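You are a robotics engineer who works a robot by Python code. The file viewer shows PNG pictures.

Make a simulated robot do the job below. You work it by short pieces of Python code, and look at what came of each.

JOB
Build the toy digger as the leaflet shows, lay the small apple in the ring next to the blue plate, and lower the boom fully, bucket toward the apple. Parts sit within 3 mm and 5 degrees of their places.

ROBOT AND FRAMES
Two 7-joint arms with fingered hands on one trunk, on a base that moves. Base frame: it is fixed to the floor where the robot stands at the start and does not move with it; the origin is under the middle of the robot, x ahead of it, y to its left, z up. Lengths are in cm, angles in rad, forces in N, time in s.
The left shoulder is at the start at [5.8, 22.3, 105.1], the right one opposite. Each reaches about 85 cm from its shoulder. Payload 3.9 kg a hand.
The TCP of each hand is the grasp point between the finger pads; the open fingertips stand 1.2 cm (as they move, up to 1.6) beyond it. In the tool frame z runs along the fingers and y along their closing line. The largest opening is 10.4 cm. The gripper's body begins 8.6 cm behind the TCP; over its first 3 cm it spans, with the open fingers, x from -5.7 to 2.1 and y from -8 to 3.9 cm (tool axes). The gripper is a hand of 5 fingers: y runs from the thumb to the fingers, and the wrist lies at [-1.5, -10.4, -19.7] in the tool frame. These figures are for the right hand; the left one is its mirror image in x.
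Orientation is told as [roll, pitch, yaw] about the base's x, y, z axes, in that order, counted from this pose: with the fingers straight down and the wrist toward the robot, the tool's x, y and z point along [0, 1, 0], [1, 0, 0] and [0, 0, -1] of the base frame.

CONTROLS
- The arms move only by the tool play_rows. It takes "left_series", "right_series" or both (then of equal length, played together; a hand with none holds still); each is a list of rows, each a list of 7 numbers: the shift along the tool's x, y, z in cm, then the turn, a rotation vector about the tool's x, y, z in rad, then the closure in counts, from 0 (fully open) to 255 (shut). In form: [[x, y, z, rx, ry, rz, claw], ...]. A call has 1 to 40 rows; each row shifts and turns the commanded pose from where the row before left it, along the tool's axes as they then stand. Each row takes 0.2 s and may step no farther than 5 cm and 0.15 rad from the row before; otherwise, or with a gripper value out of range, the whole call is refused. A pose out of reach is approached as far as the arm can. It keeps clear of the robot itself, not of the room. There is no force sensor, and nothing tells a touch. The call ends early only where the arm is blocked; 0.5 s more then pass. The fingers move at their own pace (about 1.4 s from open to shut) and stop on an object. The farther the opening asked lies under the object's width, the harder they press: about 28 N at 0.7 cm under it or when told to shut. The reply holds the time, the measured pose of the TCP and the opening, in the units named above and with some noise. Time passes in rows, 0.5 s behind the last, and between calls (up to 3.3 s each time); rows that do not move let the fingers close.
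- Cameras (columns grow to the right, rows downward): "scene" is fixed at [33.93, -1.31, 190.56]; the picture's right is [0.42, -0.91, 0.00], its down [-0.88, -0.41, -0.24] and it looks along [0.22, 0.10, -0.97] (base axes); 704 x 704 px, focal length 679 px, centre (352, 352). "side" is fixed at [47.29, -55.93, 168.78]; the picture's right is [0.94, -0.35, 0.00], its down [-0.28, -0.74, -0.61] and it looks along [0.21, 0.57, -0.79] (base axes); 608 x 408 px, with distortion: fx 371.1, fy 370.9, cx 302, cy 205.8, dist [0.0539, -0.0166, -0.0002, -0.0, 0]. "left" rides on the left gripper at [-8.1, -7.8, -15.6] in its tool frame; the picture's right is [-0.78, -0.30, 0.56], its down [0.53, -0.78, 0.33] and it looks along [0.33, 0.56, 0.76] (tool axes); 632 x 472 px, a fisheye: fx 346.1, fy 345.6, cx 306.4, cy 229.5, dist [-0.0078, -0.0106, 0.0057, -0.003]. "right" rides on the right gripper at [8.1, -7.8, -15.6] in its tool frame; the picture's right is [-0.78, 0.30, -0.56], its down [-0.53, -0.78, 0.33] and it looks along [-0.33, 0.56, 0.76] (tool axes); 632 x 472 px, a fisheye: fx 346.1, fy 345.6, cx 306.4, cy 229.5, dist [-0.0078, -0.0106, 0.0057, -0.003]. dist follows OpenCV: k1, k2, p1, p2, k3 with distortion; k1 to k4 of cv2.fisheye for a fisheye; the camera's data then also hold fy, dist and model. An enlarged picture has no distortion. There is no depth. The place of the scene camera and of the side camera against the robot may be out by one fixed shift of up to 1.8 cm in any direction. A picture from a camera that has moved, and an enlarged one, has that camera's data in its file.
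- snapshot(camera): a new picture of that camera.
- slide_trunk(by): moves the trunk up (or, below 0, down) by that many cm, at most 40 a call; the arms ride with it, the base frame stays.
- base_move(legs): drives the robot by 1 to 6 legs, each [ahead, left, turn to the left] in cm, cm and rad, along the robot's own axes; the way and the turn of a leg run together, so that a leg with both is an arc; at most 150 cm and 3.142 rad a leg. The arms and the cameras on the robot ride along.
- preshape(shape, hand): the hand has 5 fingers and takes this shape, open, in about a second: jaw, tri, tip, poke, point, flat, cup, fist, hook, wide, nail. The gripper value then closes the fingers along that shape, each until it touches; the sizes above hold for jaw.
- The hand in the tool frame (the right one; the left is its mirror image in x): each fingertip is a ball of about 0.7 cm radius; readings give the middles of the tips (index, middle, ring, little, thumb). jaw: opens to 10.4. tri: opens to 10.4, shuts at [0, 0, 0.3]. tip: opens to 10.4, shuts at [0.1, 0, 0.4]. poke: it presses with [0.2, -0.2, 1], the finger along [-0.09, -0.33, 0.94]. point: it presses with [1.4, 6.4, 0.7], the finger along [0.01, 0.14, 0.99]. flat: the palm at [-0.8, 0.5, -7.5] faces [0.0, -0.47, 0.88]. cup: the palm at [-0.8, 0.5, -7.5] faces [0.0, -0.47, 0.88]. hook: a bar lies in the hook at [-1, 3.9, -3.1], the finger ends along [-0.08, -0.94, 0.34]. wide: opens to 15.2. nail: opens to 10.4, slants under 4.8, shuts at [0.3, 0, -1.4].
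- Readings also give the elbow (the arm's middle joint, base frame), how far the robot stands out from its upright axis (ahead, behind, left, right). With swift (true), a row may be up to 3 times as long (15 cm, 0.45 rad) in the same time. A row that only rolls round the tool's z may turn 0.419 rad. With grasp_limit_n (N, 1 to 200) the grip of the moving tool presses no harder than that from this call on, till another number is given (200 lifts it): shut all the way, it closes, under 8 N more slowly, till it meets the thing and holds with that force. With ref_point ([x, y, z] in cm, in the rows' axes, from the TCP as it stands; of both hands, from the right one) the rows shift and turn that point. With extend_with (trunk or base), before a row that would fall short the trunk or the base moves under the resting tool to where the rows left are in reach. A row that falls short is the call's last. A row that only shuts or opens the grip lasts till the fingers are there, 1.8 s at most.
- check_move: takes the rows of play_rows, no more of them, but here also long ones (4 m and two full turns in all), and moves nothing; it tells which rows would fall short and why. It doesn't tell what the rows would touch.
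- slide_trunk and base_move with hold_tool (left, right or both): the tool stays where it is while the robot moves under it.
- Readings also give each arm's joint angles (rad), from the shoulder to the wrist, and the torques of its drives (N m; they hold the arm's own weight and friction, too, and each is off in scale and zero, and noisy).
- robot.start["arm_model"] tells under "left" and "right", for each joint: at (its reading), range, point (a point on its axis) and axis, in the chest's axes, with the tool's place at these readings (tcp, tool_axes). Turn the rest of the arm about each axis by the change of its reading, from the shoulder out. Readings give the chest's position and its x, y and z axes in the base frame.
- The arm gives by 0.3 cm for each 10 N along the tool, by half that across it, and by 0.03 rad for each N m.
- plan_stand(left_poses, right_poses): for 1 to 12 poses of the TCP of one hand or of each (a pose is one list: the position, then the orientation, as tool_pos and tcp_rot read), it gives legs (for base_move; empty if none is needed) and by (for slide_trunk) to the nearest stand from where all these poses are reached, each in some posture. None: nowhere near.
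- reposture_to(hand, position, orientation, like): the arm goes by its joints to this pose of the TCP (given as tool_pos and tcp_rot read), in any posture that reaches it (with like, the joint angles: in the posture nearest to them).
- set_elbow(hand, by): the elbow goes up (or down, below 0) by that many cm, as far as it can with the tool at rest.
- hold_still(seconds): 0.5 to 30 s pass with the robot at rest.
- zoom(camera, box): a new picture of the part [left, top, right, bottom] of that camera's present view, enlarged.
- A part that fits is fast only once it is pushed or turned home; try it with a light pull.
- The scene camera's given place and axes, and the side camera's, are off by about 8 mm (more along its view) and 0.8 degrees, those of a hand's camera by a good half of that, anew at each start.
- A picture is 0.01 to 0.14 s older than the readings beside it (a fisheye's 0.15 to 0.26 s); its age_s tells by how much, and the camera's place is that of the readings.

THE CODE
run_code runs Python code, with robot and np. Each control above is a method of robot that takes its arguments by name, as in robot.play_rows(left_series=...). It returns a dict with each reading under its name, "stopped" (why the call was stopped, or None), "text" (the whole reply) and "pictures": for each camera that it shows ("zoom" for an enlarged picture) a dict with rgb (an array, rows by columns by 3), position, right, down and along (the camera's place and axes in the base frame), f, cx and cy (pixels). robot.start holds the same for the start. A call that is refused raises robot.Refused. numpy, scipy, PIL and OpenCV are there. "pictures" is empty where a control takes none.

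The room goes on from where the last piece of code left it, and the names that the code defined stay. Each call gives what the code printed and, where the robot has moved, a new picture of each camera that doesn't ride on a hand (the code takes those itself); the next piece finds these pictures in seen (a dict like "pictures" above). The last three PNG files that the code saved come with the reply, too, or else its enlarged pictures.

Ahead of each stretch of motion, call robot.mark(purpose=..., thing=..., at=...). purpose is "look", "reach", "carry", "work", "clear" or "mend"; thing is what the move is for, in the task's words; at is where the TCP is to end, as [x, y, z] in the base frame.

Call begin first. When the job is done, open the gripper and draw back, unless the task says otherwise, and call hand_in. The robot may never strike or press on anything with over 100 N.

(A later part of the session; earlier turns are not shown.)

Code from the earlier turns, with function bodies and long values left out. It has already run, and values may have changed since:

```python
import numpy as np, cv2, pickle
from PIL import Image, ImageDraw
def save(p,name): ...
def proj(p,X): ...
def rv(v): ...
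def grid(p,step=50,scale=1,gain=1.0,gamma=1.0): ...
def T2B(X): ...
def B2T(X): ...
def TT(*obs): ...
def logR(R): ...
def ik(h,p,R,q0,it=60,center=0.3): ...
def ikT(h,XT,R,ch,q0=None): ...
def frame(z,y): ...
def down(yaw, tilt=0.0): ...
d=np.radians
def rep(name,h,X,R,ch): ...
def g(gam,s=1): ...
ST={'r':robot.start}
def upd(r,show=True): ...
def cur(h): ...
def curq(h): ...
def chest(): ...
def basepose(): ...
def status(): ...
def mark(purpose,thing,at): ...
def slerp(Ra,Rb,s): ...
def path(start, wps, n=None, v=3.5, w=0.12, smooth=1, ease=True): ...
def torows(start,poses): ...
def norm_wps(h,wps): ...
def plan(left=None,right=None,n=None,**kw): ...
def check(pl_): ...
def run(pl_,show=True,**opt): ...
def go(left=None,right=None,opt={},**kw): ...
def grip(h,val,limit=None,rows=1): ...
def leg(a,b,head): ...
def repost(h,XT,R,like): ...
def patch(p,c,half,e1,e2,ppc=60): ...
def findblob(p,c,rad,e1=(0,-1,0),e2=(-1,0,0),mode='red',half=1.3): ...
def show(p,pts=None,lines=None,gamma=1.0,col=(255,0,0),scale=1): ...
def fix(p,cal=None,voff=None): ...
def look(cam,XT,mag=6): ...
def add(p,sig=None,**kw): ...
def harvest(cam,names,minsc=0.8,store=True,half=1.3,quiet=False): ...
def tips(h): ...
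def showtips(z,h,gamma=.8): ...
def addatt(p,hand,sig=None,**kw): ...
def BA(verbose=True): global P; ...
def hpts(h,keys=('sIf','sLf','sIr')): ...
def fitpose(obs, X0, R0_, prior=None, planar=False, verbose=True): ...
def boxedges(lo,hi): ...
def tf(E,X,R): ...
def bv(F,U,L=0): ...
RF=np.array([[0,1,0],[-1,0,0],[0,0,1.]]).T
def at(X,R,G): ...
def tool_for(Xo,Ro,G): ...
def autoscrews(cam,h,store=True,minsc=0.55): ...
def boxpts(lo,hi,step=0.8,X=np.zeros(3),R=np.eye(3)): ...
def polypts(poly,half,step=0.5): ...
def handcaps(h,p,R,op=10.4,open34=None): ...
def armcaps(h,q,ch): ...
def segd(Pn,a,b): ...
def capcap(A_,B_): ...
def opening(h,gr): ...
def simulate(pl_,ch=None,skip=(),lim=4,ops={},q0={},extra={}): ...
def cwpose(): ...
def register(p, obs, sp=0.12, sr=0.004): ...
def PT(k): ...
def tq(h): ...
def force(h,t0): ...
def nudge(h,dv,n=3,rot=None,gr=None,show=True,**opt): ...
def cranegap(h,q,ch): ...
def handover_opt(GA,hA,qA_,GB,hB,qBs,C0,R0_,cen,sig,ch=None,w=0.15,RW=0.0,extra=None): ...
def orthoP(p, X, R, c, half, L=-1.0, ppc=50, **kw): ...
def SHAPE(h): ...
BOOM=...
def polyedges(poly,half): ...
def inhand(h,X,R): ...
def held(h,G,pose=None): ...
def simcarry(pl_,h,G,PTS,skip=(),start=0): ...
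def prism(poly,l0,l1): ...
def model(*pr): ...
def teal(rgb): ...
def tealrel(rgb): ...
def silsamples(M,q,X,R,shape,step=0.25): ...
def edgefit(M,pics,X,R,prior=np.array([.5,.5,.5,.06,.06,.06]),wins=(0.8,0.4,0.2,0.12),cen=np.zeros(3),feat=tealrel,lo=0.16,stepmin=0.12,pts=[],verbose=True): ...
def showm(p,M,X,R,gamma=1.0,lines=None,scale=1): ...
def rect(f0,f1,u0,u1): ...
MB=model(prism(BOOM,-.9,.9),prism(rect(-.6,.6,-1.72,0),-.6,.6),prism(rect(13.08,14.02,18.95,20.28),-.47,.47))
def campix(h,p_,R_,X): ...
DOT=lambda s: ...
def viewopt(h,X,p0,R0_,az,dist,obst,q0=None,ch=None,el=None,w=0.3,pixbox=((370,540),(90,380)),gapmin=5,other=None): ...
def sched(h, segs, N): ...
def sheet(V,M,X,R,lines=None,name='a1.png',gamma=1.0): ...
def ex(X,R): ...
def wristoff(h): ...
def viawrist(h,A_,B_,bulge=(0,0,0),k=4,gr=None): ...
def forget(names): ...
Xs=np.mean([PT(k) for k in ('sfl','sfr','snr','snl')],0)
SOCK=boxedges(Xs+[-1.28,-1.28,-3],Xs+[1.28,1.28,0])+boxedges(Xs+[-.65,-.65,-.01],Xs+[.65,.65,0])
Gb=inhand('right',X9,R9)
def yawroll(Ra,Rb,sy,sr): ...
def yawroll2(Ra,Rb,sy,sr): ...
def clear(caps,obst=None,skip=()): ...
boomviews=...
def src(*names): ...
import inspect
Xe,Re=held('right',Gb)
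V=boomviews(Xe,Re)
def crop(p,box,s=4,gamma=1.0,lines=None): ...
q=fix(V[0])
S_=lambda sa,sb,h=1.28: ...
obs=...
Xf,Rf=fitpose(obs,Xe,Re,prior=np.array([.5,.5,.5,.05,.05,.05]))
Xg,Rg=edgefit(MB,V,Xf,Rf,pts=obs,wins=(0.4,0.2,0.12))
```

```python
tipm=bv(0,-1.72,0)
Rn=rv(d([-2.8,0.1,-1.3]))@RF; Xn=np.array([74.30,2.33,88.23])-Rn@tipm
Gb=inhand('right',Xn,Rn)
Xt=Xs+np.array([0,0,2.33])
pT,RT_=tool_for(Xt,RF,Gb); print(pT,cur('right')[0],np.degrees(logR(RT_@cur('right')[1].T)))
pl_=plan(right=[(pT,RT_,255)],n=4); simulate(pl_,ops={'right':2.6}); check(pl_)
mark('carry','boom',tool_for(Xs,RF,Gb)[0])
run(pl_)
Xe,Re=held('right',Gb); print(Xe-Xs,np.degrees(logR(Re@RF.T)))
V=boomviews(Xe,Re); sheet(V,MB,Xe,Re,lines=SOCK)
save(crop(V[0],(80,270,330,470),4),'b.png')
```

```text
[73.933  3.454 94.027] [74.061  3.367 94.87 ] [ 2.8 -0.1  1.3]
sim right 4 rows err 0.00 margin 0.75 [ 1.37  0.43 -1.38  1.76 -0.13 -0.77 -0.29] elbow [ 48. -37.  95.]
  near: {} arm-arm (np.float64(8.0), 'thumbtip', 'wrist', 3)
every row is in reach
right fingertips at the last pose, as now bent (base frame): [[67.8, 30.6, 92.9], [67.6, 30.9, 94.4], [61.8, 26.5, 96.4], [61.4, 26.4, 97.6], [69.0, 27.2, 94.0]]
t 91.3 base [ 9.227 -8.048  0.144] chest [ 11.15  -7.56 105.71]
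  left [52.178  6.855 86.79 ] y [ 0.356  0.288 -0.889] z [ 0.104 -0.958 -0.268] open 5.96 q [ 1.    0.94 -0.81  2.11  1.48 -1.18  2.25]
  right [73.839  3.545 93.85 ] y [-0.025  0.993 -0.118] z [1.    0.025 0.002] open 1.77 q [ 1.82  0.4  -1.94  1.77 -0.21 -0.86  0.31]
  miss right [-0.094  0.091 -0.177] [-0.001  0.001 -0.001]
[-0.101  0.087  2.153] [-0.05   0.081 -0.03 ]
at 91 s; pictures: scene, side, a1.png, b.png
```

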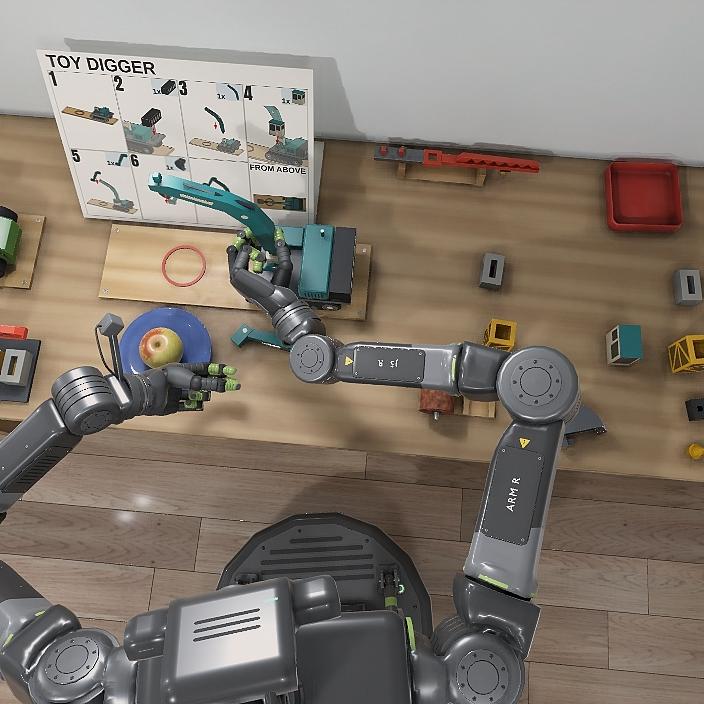

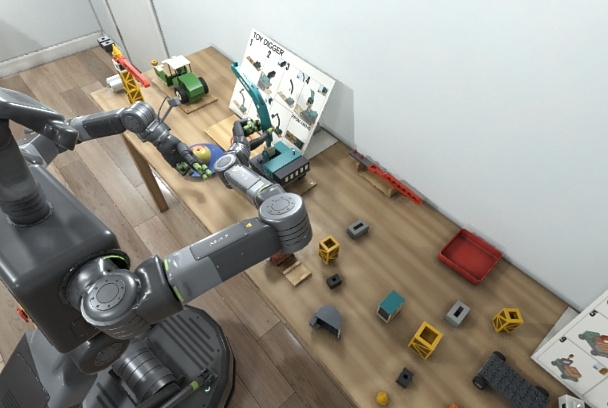

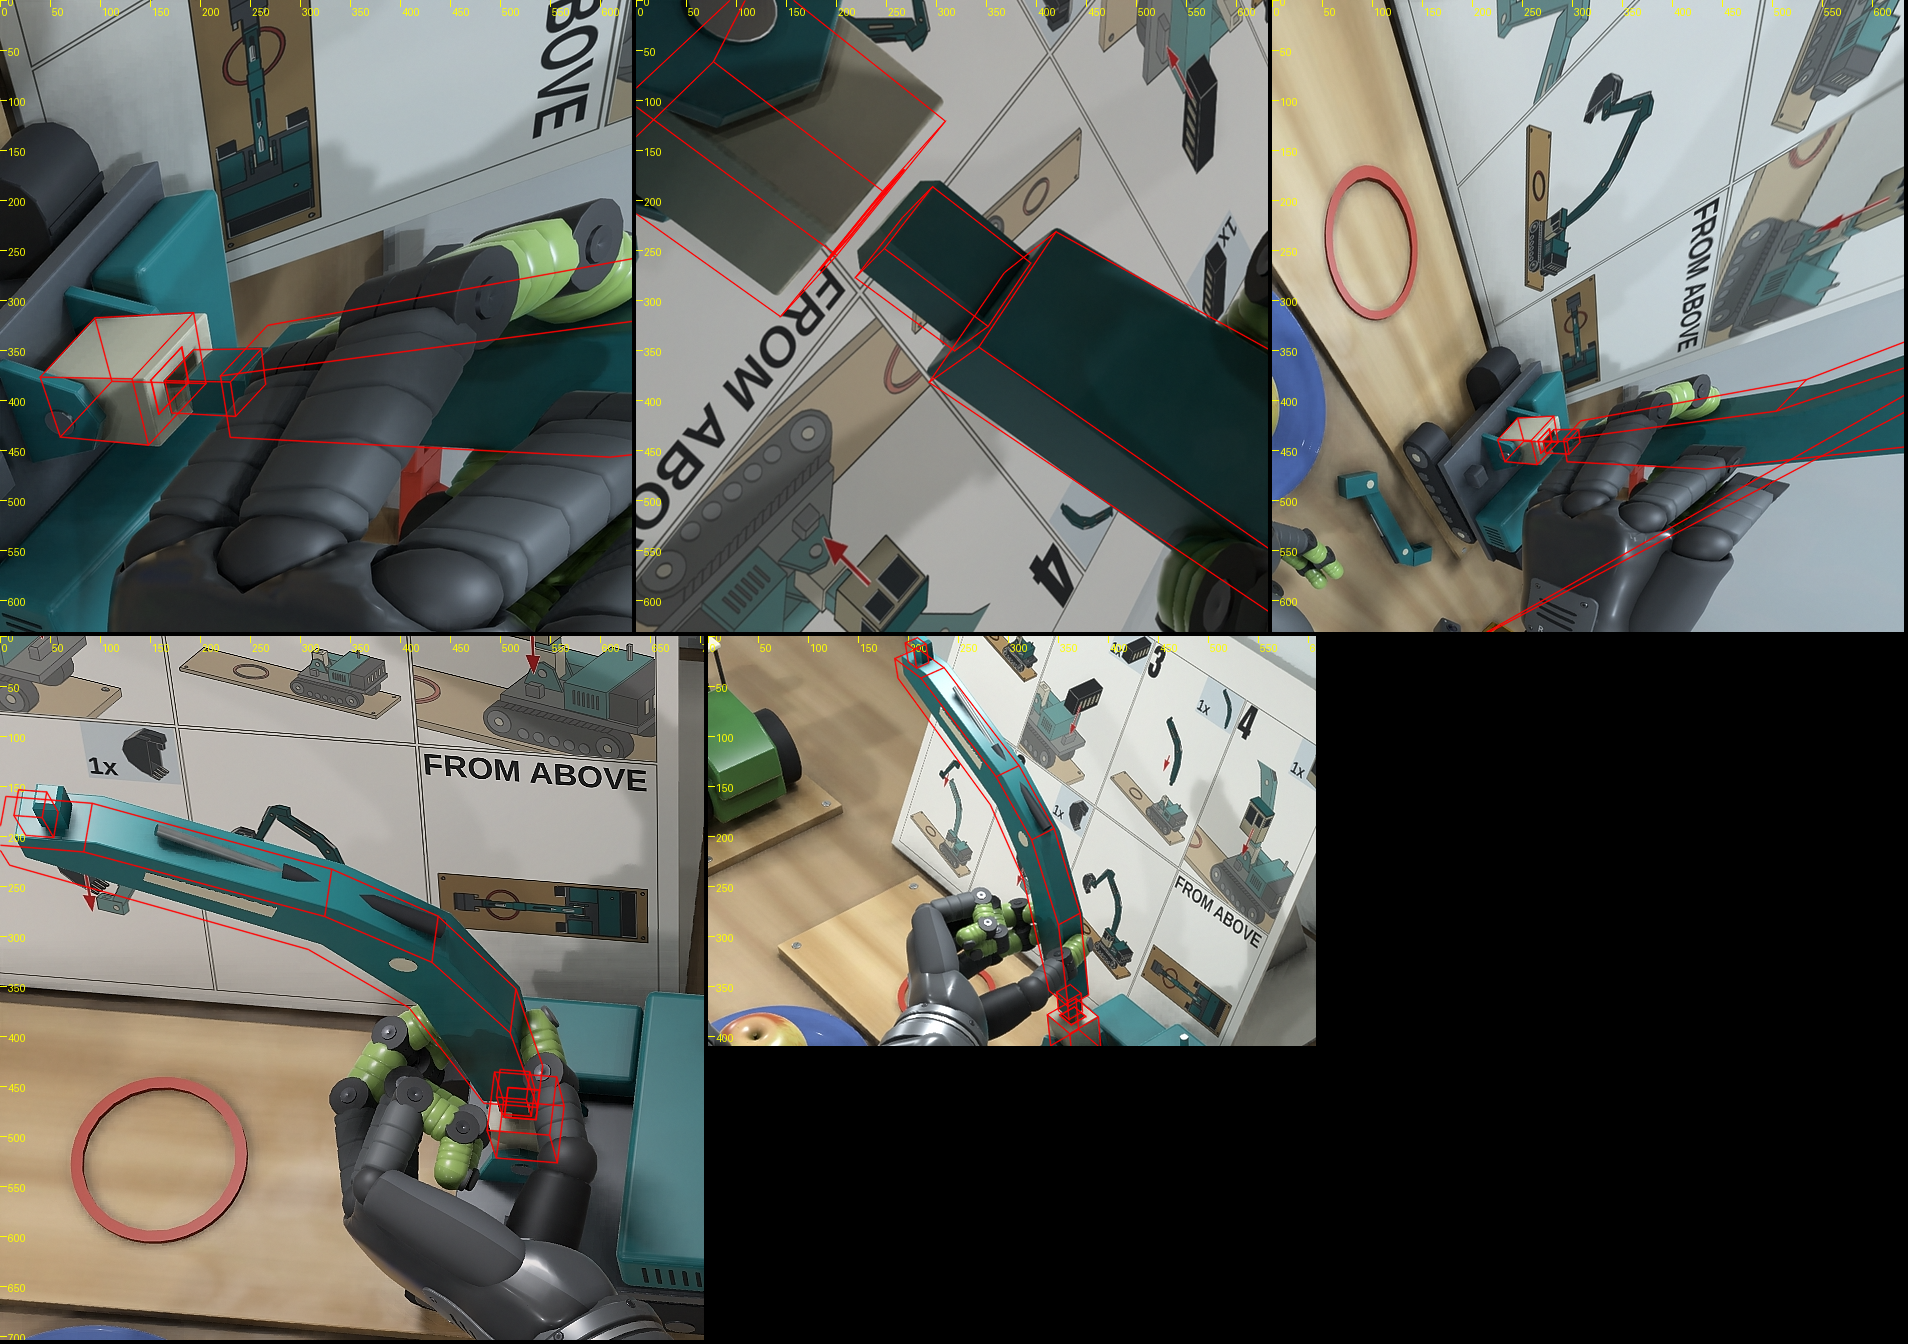

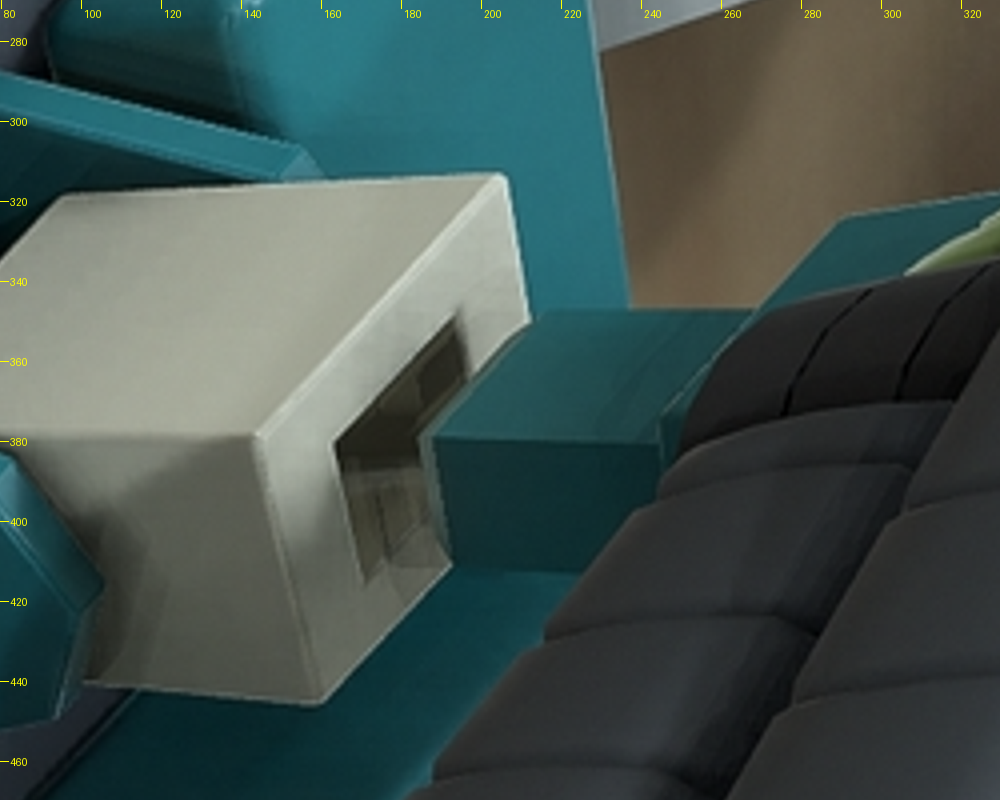

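```python
save(crop(V[1],(120,80,440,400),3,gamma=0.6),'b.png')
register(V[0],[(S_(-1,-1),(160,446)),(S_(-1,1),(143.5,379)),(S_(1,1),(205.5,313)),(S_(-1,-1,.65),(171,415.5)),(S_(-1,1,.65),(163,380.5)),(S_(1,1,.65),(194,347))])
```

```text
register ('left', 91.3) [-0.123 -0.047  0.074] [ 0.746 -4.874 -2.043] resid [0.01 0.01 0.01 0.02 0.   0.01]
at 91 s; pictures: b.png
```

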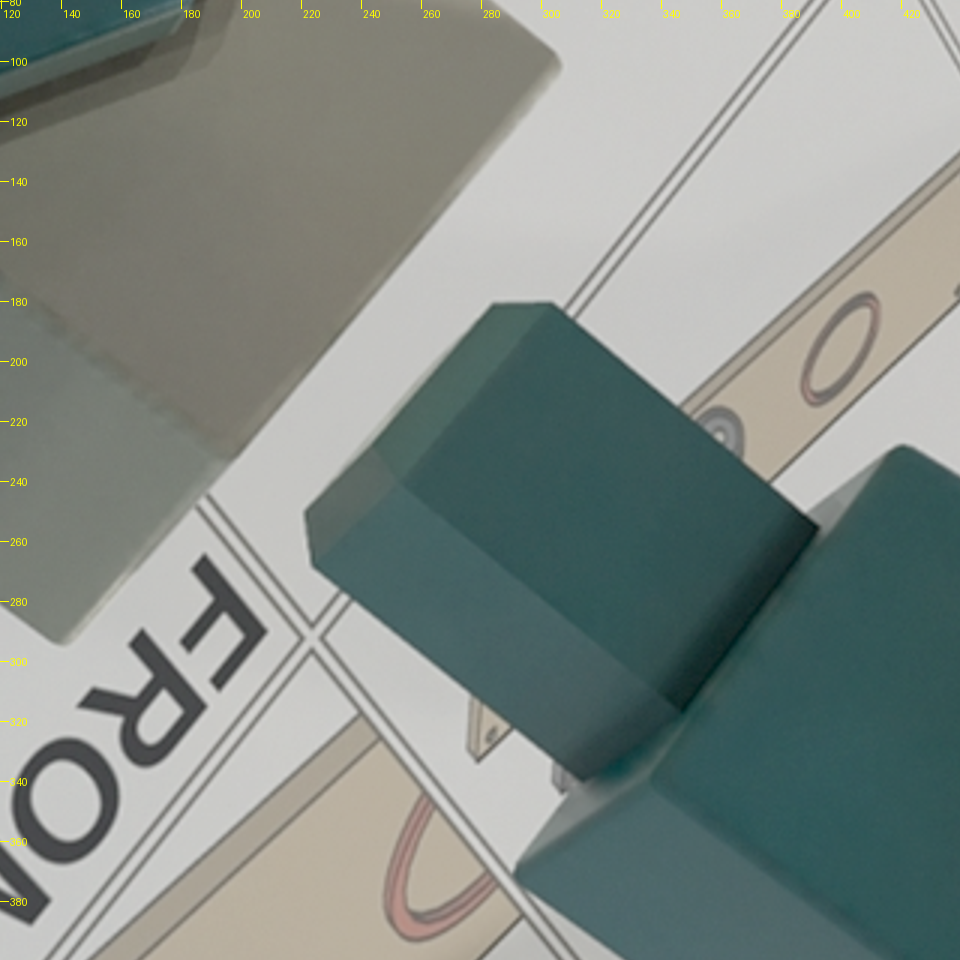

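```python
register(V[1],[(S_(-1,1),(308,100.5)),(S_(1,-1),(140.5,295.5)),(S_(-1,-1),(196,232.5))])
print('tri (-a,+b)',TT((V[0],(188.5,379)),(V[1],(303.5,180))),'(-a,-b)',TT((V[0],(192.5,411.5)),(V[1],(253,239.5))), 'base (-a,+b)',TT((V[0],(244.5,379.5)),(V[1],(392.5,255))))
obs=[(V[1],bv(.6,0,.6),(392.5,255)),(V[1],bv(-.6,0,.6),(347,316)),(V[1],bv(-.6,0,-.6),(313.5,340)),(V[1],bv(.6,-1.68,.6),(303.5,180)),(V[1],bv(-.6,-1.68,.6),(253,239.5)),(V[1],bv(-.6,-1.68,-.6),(223.5,268)),
 (V[0],bv(.6,-1.68,.6),(188.5,379)),(V[0],bv(-.6,-1.68,.6),(192.5,411.5)),(V[0],bv(.6,0,.6),(244.5,379.5)),(V[0],bv(.6,-1.68,-.6),(218,347)),(V[0],bv(1.08,0,-.9),(290,323)),(V[1],bv(1.08,0,.9),(420,226.5)),(V[1],bv(-1.08,0,.9),(336,339)),(V[1],bv(-1.08,0,-.9),(290,370.5))]
Xf,Rf=fitpose(obs,Xe,Re,prior=np.array([.5,.5,.5,.05,.05,.05])); print(Xf-Xs,np.degrees(logR(Rf@RF.T)),'tip',Xf+Rf@tipm-Xs)
Xg,Rg=edgefit(MB,V,Xf,Rf,pts=obs,wins=(0.6,0.3,0.15)); print(Xg-Xs,np.degrees(logR(Rg@RF.T)),'tip',Xg+Rg@tipm-Xs)
```

```text
register ('right', 91.3) [0.022 0.216 0.025] [-3.013  0.415 -1.775] resid [0.02 0.01 0.02]
tri (-a,+b) (array([73.611,  3.421, 87.404]), array([0.009, 0.009])) (-a,-b) (array([73.609,  2.223, 87.35 ]), array([0.003, 0.003])) base (-a,+b) (array([73.608,  3.406, 88.933]), array([0.091, 0.091]))
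resid cm [('right', 0.01), ('right', 0.03), ('right', 0.04), ('right', 0.05), ('right', 0.04), ('right', 0.03), ('left', 0.05), ('left', 0.02), ('left', 0.19), ('left', 0.06), ('left', 0.02), ('right', 0.03), ('right', 0.04), ('right', 0.01)]
sd [0.032 0.021 0.016 0.014 0.018 0.023]
[0.038 0.037 2.275] [1.198 0.269 0.851] tip [0.03  0.073 0.555]
fit shift [0.004 0.005 0.01 ] turn deg [ 0.416 -0.589 -1.401] [('left', 26, 0.026), ('right', 59, 0.021), ('left', 48, 0.019), ('scene', 189, 0.035), ('side', 194, 0.043)]
   sd [0.01  0.008 0.009] [0.09  0.074 0.096]
[0.042 0.042 2.285] [ 1.613 -0.338 -0.542] tip [0.052 0.09  0.566]
at 91 s; pictures: none, as the robot has not moved
```

```python
Rn=rv(d([1.4,-0.2,-0.3]))@RF; Xn=Xs+np.array([0.03,0.08,0.56])-Rn@tipm
Gb=inhand('right',Xn,Rn)
t0=tq('right')
w1=tool_for(Xs+[0,0,1.85],RF,Gb); w2=tool_for(Xs+[0,0,0.0],RF,Gb)
pl_=plan(right=[(*w1,255),(*w2,255)],n=6); 
print(np.array(torows(*pl_['right'])).round(3))
run(pl_)
print('force',force('right',t0))
Xe,Re=held('right',Gb); print(Xe-Xs,np.degrees(logR(Re@RF.T)))
V=boomviews(Xe,Re); sheet(V,MB,Xe,Re,lines=SOCK)
```

```text
[[  0.128   0.038  -0.003  -0.002   0.001  -0.007 255.   ]
 [  0.34    0.074  -0.004  -0.002   0.001  -0.01  255.   ]
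 [  0.579   0.087  -0.001  -0.001   0.     -0.003 255.   ]
 [  0.55    0.092  -0.001  -0.001   0.001  -0.005 255.   ]
 [  0.457   0.066   0.001   0.      0.      0.    255.   ]
 [  0.213   0.031   0.      0.      0.      0.    255.   ]]
t 93.0 base [ 9.227 -8.048  0.144] chest [ 11.017  -7.542 105.78 ]
  left [52.162  6.871 86.8  ] y [ 0.356  0.288 -0.889] z [ 0.104 -0.958 -0.268] open 5.96 q [ 1.    0.94 -0.81  2.11  1.48 -1.18  2.25]
  right [73.854  3.444 91.68 ] y [-0.026  0.99  -0.139] z [ 1.     0.027 -0.001] open 1.89 q [ 1.78  0.39 -1.95  1.74 -0.25 -0.86  0.3 ]
  miss right [ 0.027 -0.18   0.128] [ 0.003 -0.001 -0.004]
force [-2.198 -1.948  2.508]
[ 0.029 -0.165  0.126] [ 0.193 -0.063 -0.207]
at 93 s; pictures: scene, side, a1.png
```

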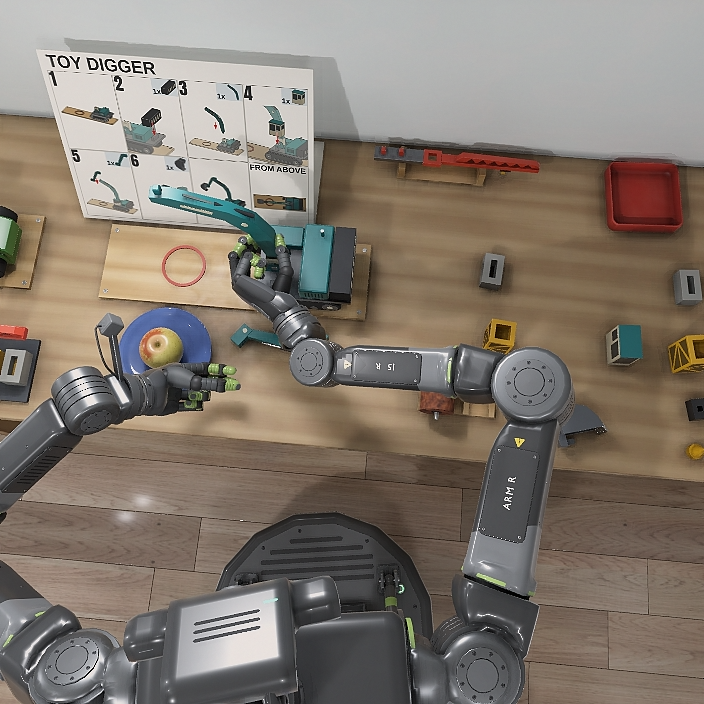

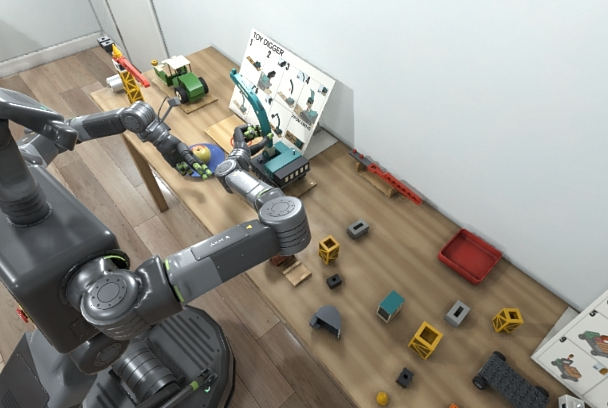

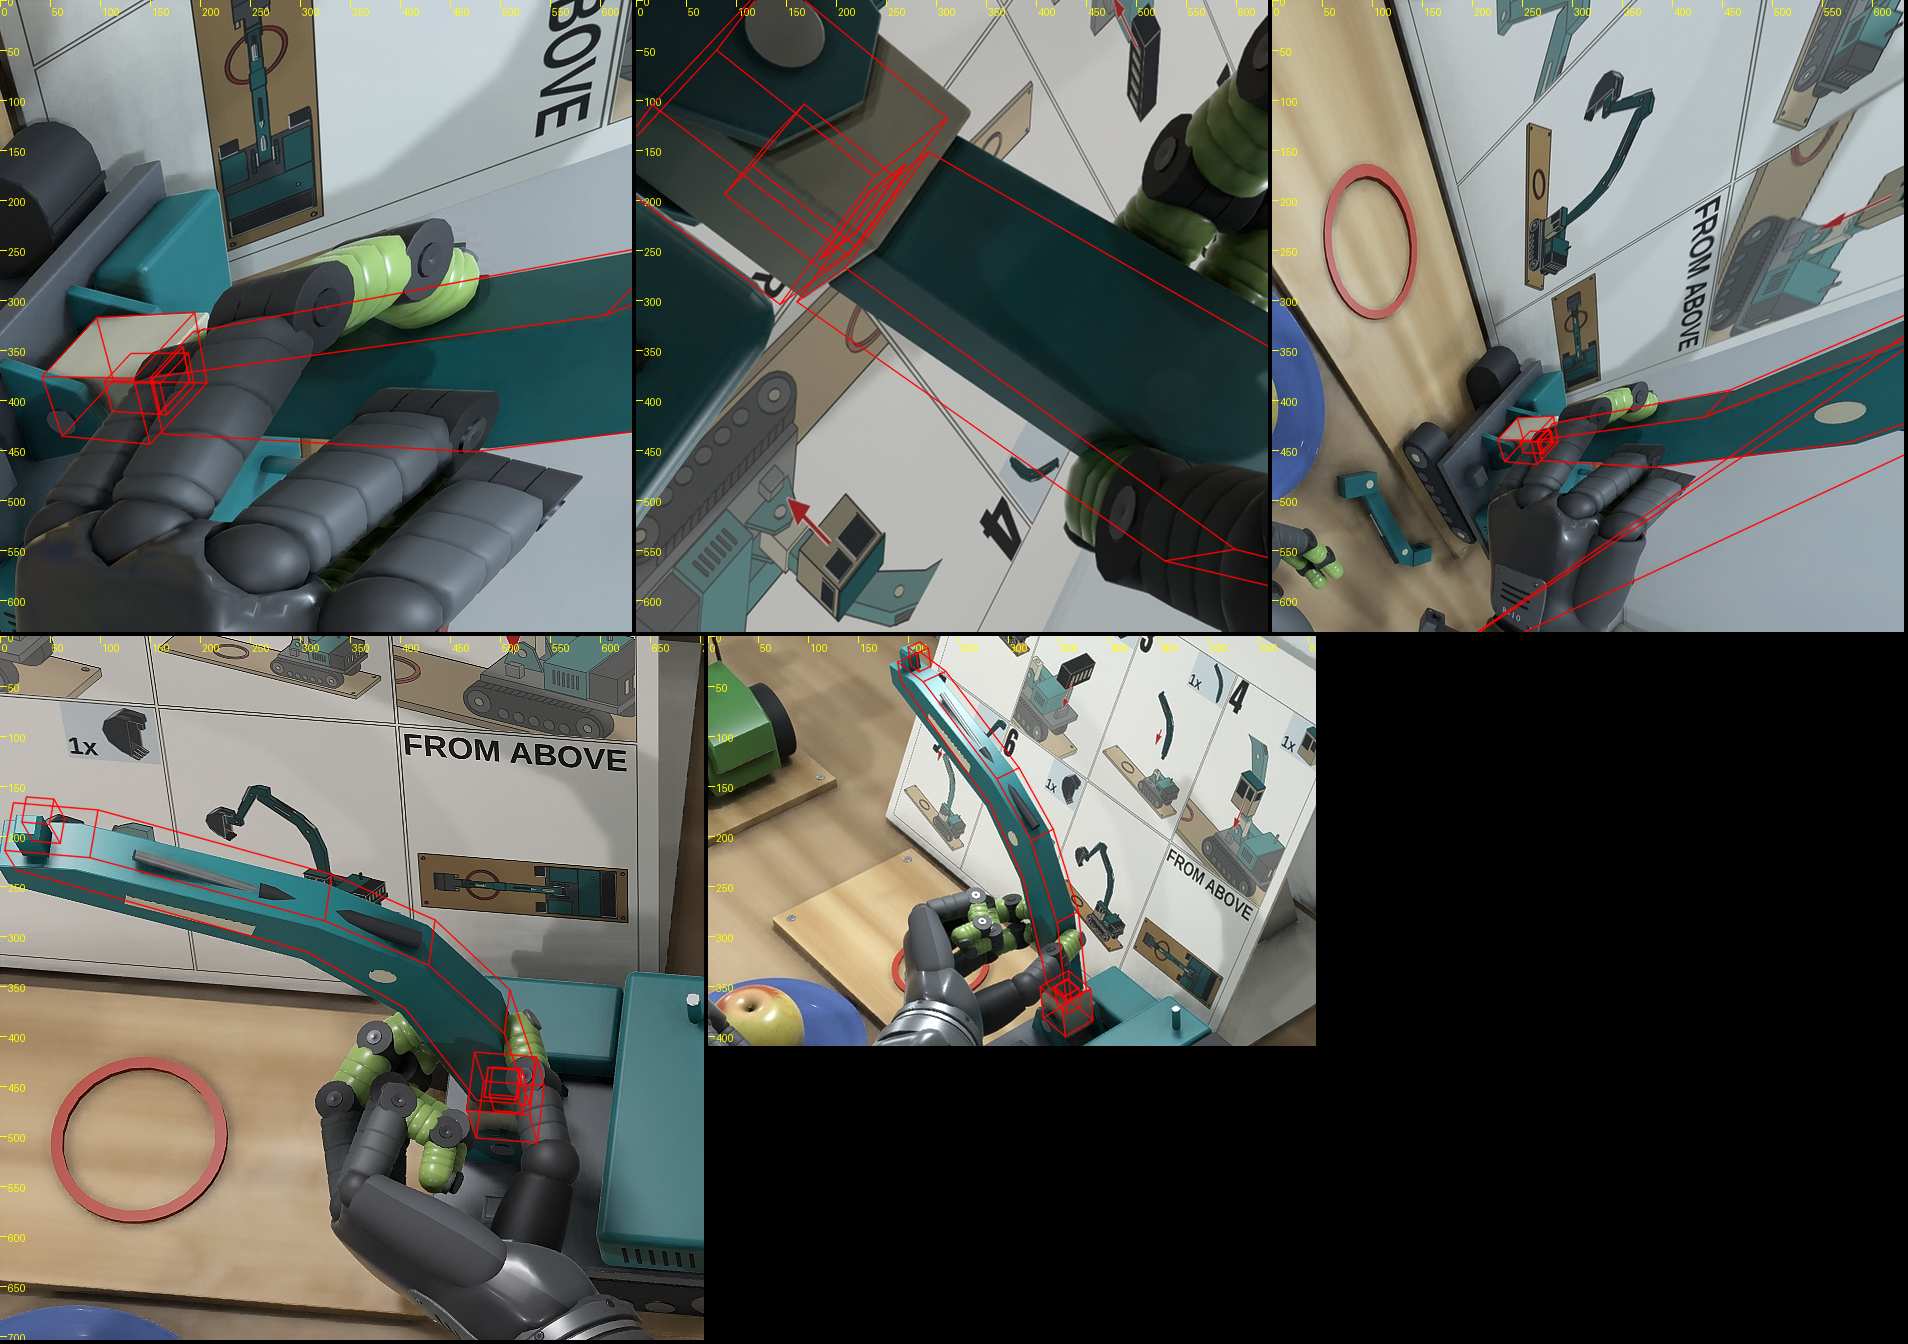

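```python
X1,R1=edgefit(MB,V,Xe,Re,wins=(0.6,0.3,0.15)); print(X1-Xs,np.degrees(logR(R1@RF.T)))
mark('work','boom',cur('right')[0]+[0,0,-0.3])
nudge('right',[0,0,-0.8],n=3); print('force',force('right',t0), np.array(ST['r']['right_fingertips']).round(1).tolist())
Xe,Re=held('right',Gb); print(Xe-Xs,np.degrees(logR(Re@RF.T)))
V=boomviews(Xe,Re); X1,R1=edgefit(MB,V,Xs,RF,wins=(0.6,0.3,0.15)); print(X1-Xs,np.degrees(logR(R1@RF.T))); sheet(V,MB,X1,R1,lines=SOCK)
```

```text
fit shift [0.174 0.622 0.294] turn deg [ 2.122 -2.565  1.067] [('left', 17, 0.056), ('right', 46, 0.046), ('left', 40, 0.064), ('scene', 184, 0.028), ('side', 187, 0.044)]
   sd [0.019 0.021 0.026] [0.17  0.114 0.104]
[0.203 0.457 0.42 ] [ 2.32  -2.622  0.863]
t 94.0 right [73.833  3.558 91.58 ] moved [-0.021  0.115 -0.1  ] turned [ 0.006 -0.009 -0.001] open 1.89
force [-2.193 -1.938 12.931] [[0.8, 1.6, 0.4], [-0.9, 1.7, 0.4], [-2.5, -0.4, -6.6], [-3.7, -0.5, -7.2], [-0.2, -2.0, 0.2]]
[ 0.049 -0.021  0.024] [ 0.55  -0.564 -0.251]
fit shift [0.115 0.11  0.191] turn deg [ 0.876 -1.558  0.261] [('left', 20, 0.083), ('right', 47, 0.014), ('left', 40, 0.066), ('scene', 177, 0.025), ('side', 187, 0.051)]
   sd [0.024 0.018 0.025] [0.135 0.132 0.105]
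[0.115 0.11  0.191] [ 0.876 -1.558  0.261]
at 94 s; pictures: scene, side, a1.png
```

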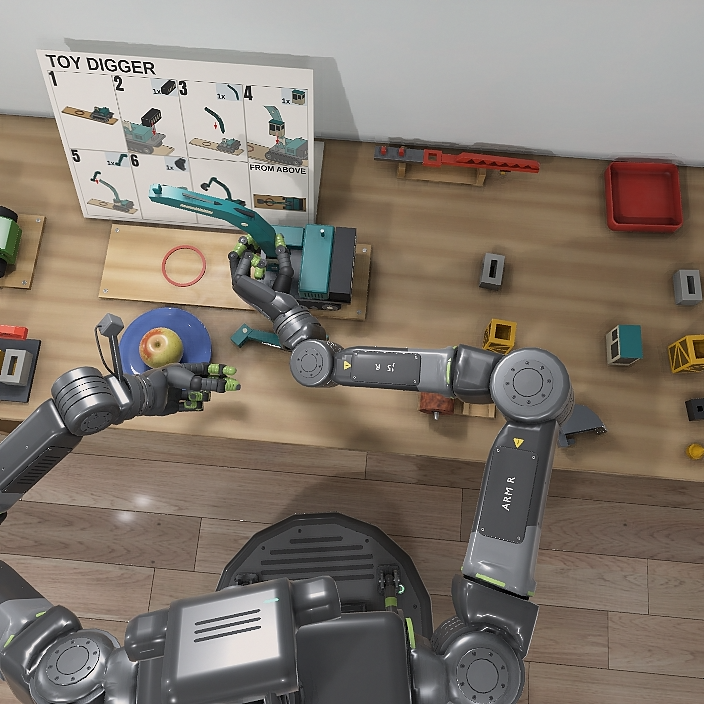

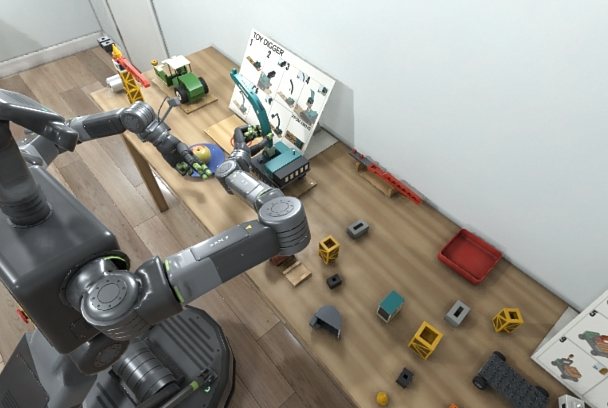

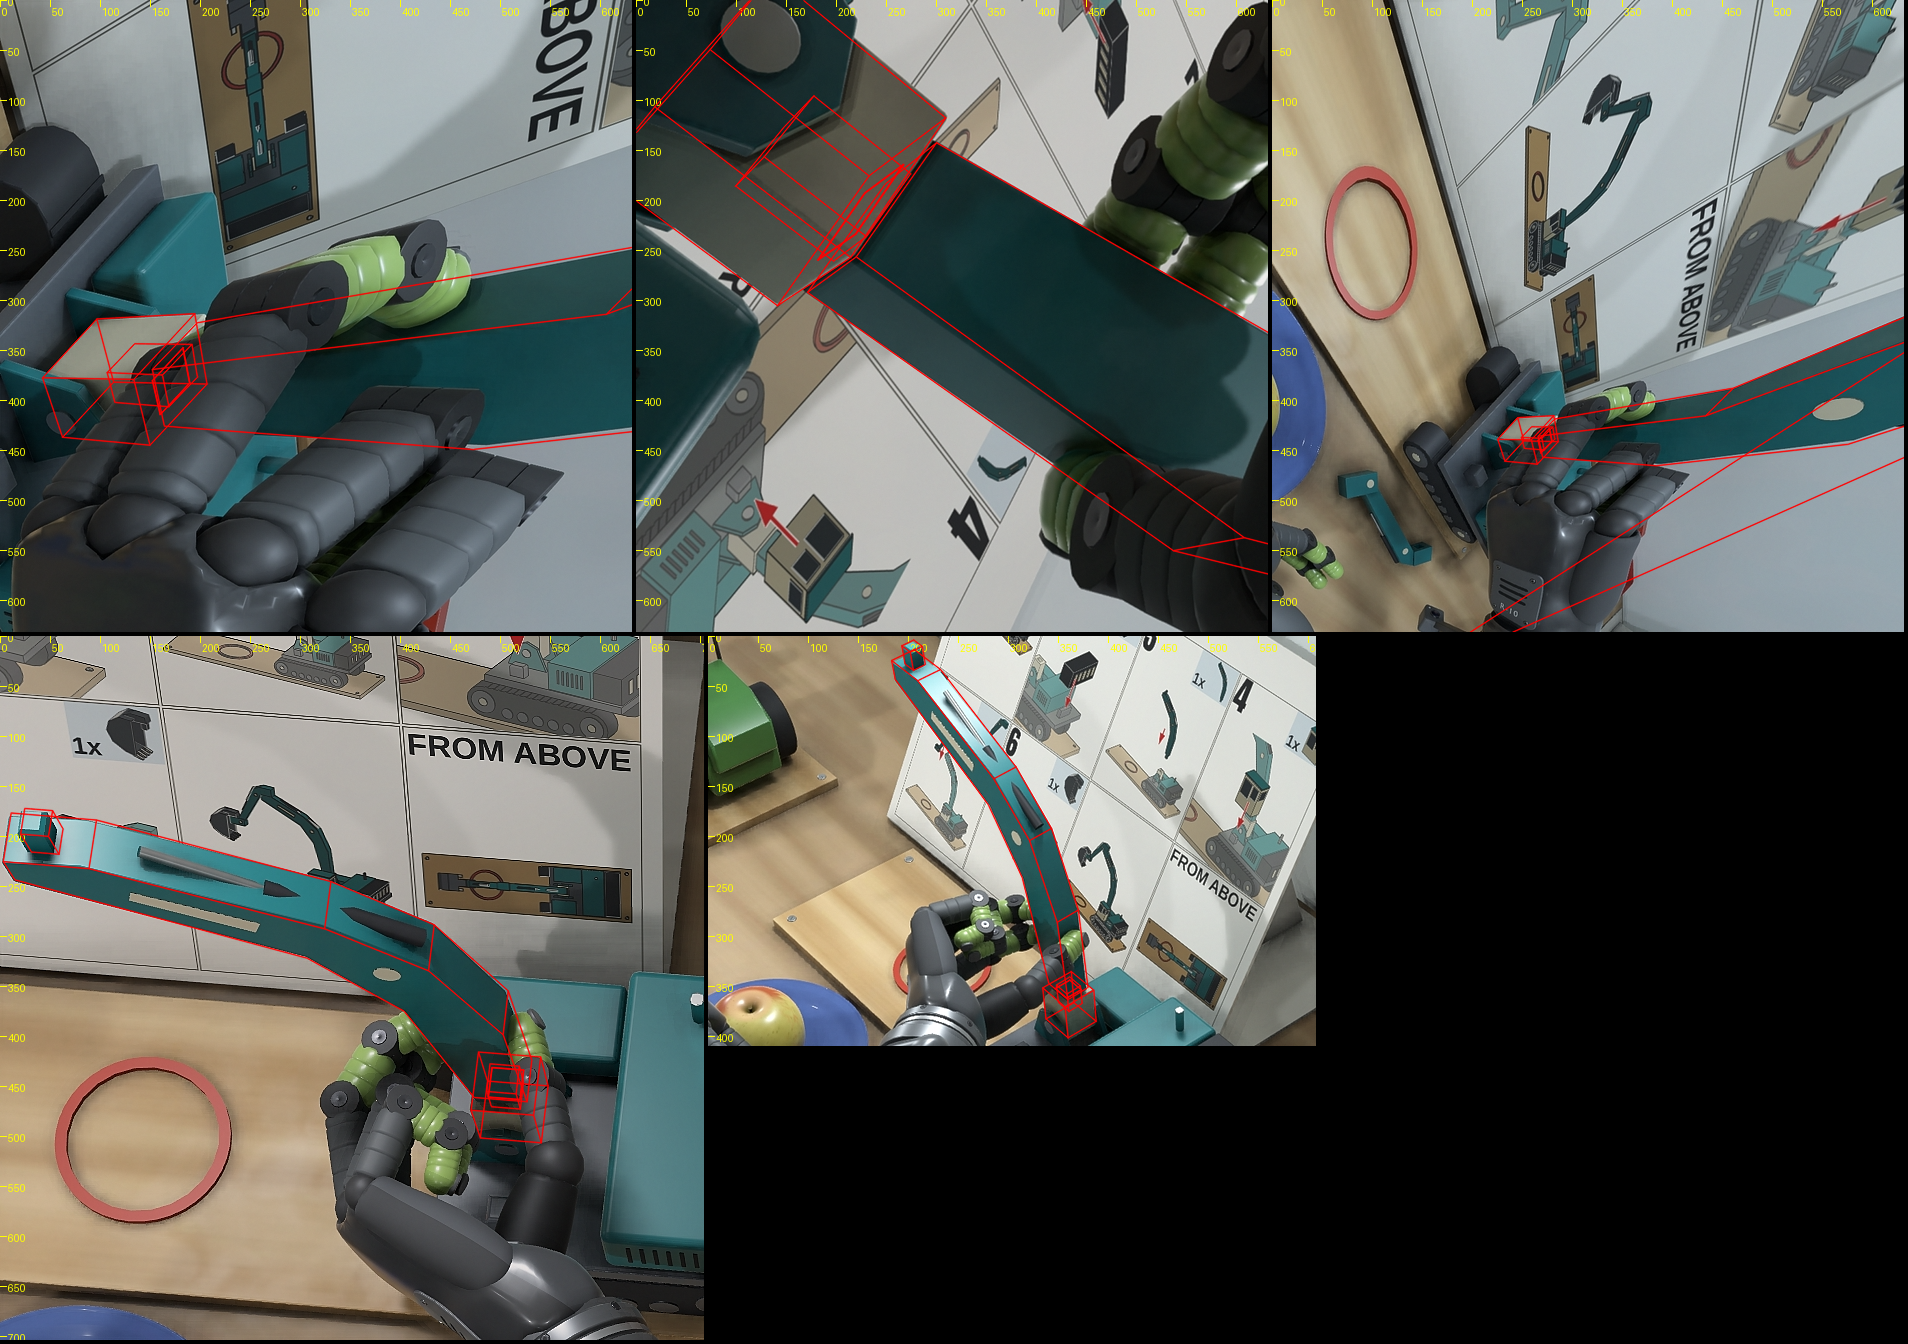

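```python
nudge('right',[0,0,-0.6],n=3); print('force',force('right',t0), np.array(ST['r']['right_fingertips']).round(1).tolist())
Xe,Re=held('right',Gb); print(Xe-Xs,np.degrees(logR(Re@RF.T)))
V=boomviews(Xe,Re); X1,R1=edgefit(MB,V,Xs,RF,wins=(0.6,0.3,0.15)); print(X1-Xs,np.degrees(logR(R1@RF.T))); sheet(V,MB,X1,R1,lines=SOCK)
```

```text
t 94.9 right [73.808  3.547 91.41 ] moved [-0.026 -0.012 -0.17 ] turned [ 0.003 -0.009 -0.002] open 1.85
force [-1.433 -1.34  19.41 ] [[0.8, 1.5, 0.5], [-1.0, 1.6, 0.4], [-2.5, -0.4, -6.6], [-3.7, -0.5, -7.2], [-0.4, -2.0, 0.3]]
[ 0.065 -0.018 -0.145] [ 0.735 -1.071 -0.354]
fit shift [0.245 0.375 0.302] turn deg [ 1.021 -2.228  0.517] [('left', 20, 0.052), ('right', 46, 0.028), ('left', 42, 0.034), ('scene', 181, 0.027), ('side', 195, 0.047)]
   sd [0.019 0.018 0.031] [0.154 0.112 0.101]
[0.245 0.375 0.302] [ 1.021 -2.228  0.517]
at 95 s; pictures: scene, side, a1.png
```

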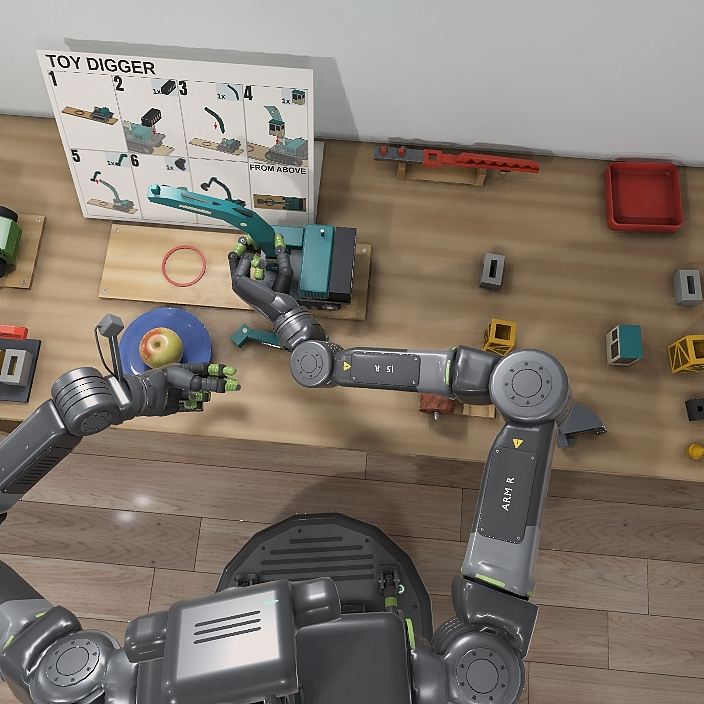

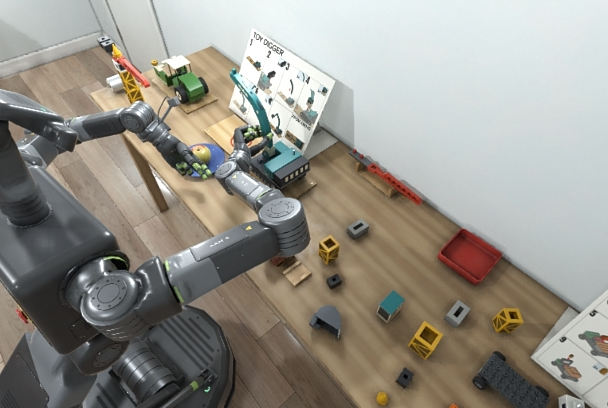

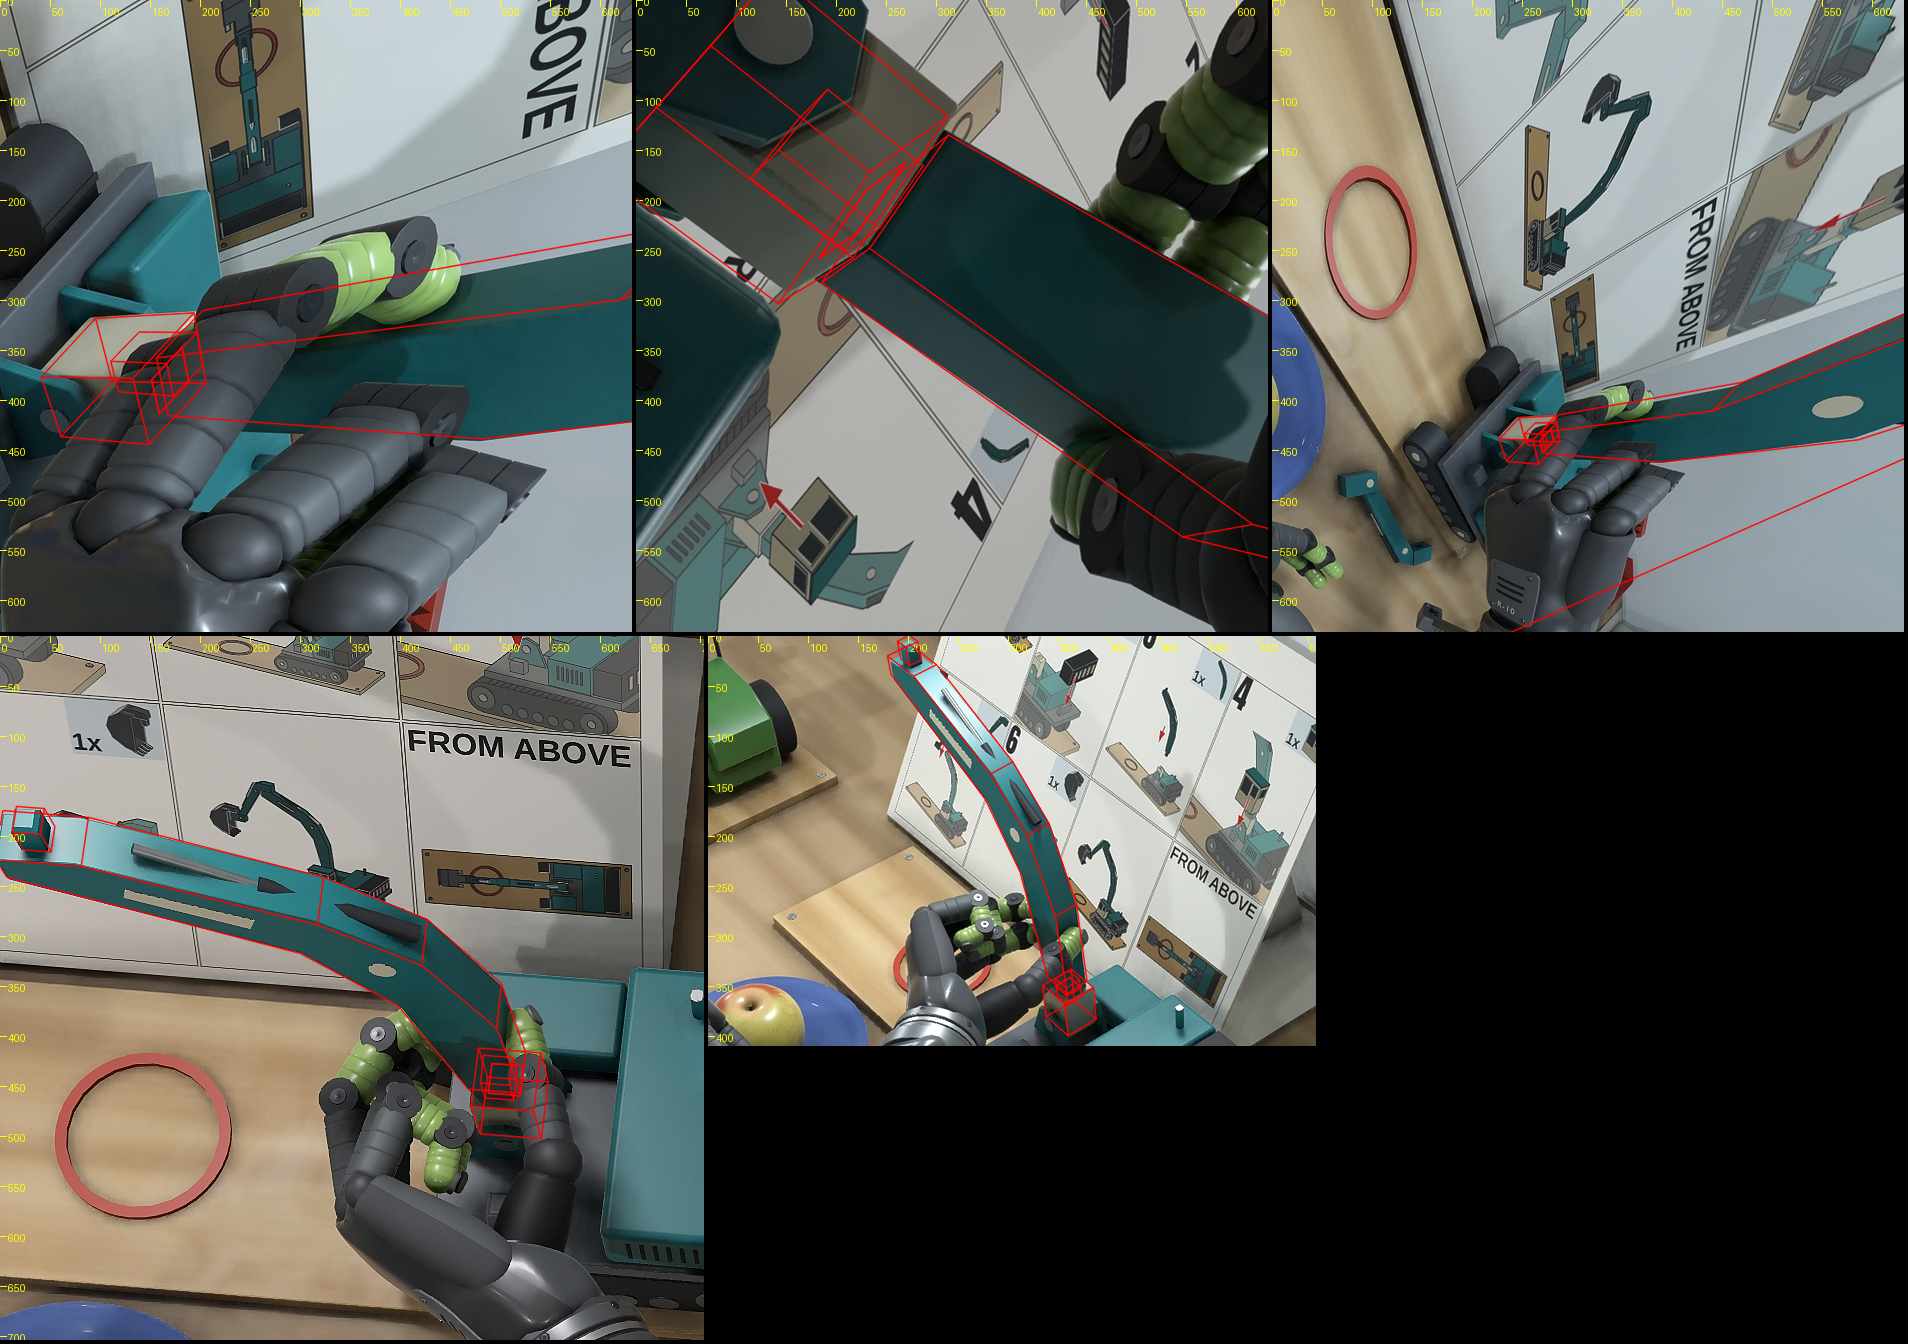

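```python
save(crop(V[1],(110,60,370,330),4,gamma=0.5),'b.png')
X1,R1=edgefit(MB,V[3:],Xs,RF,wins=(0.6,0.3,0.15),prior=np.array([.05,.05,.3,.06,.06,.06])); print(X1-Xs,np.degrees(logR(R1@RF.T)))
print(B2T(fix(V[1])['position']))
```

```text
fit shift [0.041 0.044 0.147] turn deg [-0.7   -0.906  0.244] [('scene', 174, 0.024), ('side', 188, 0.043)]
   sd [0.042 0.043 0.041] [0.271 0.163 0.113]
[0.041 0.044 0.147] [-0.7   -0.906  0.244]
[58.377 -5.636 83.786]
at 95 s; pictures: b.png
```

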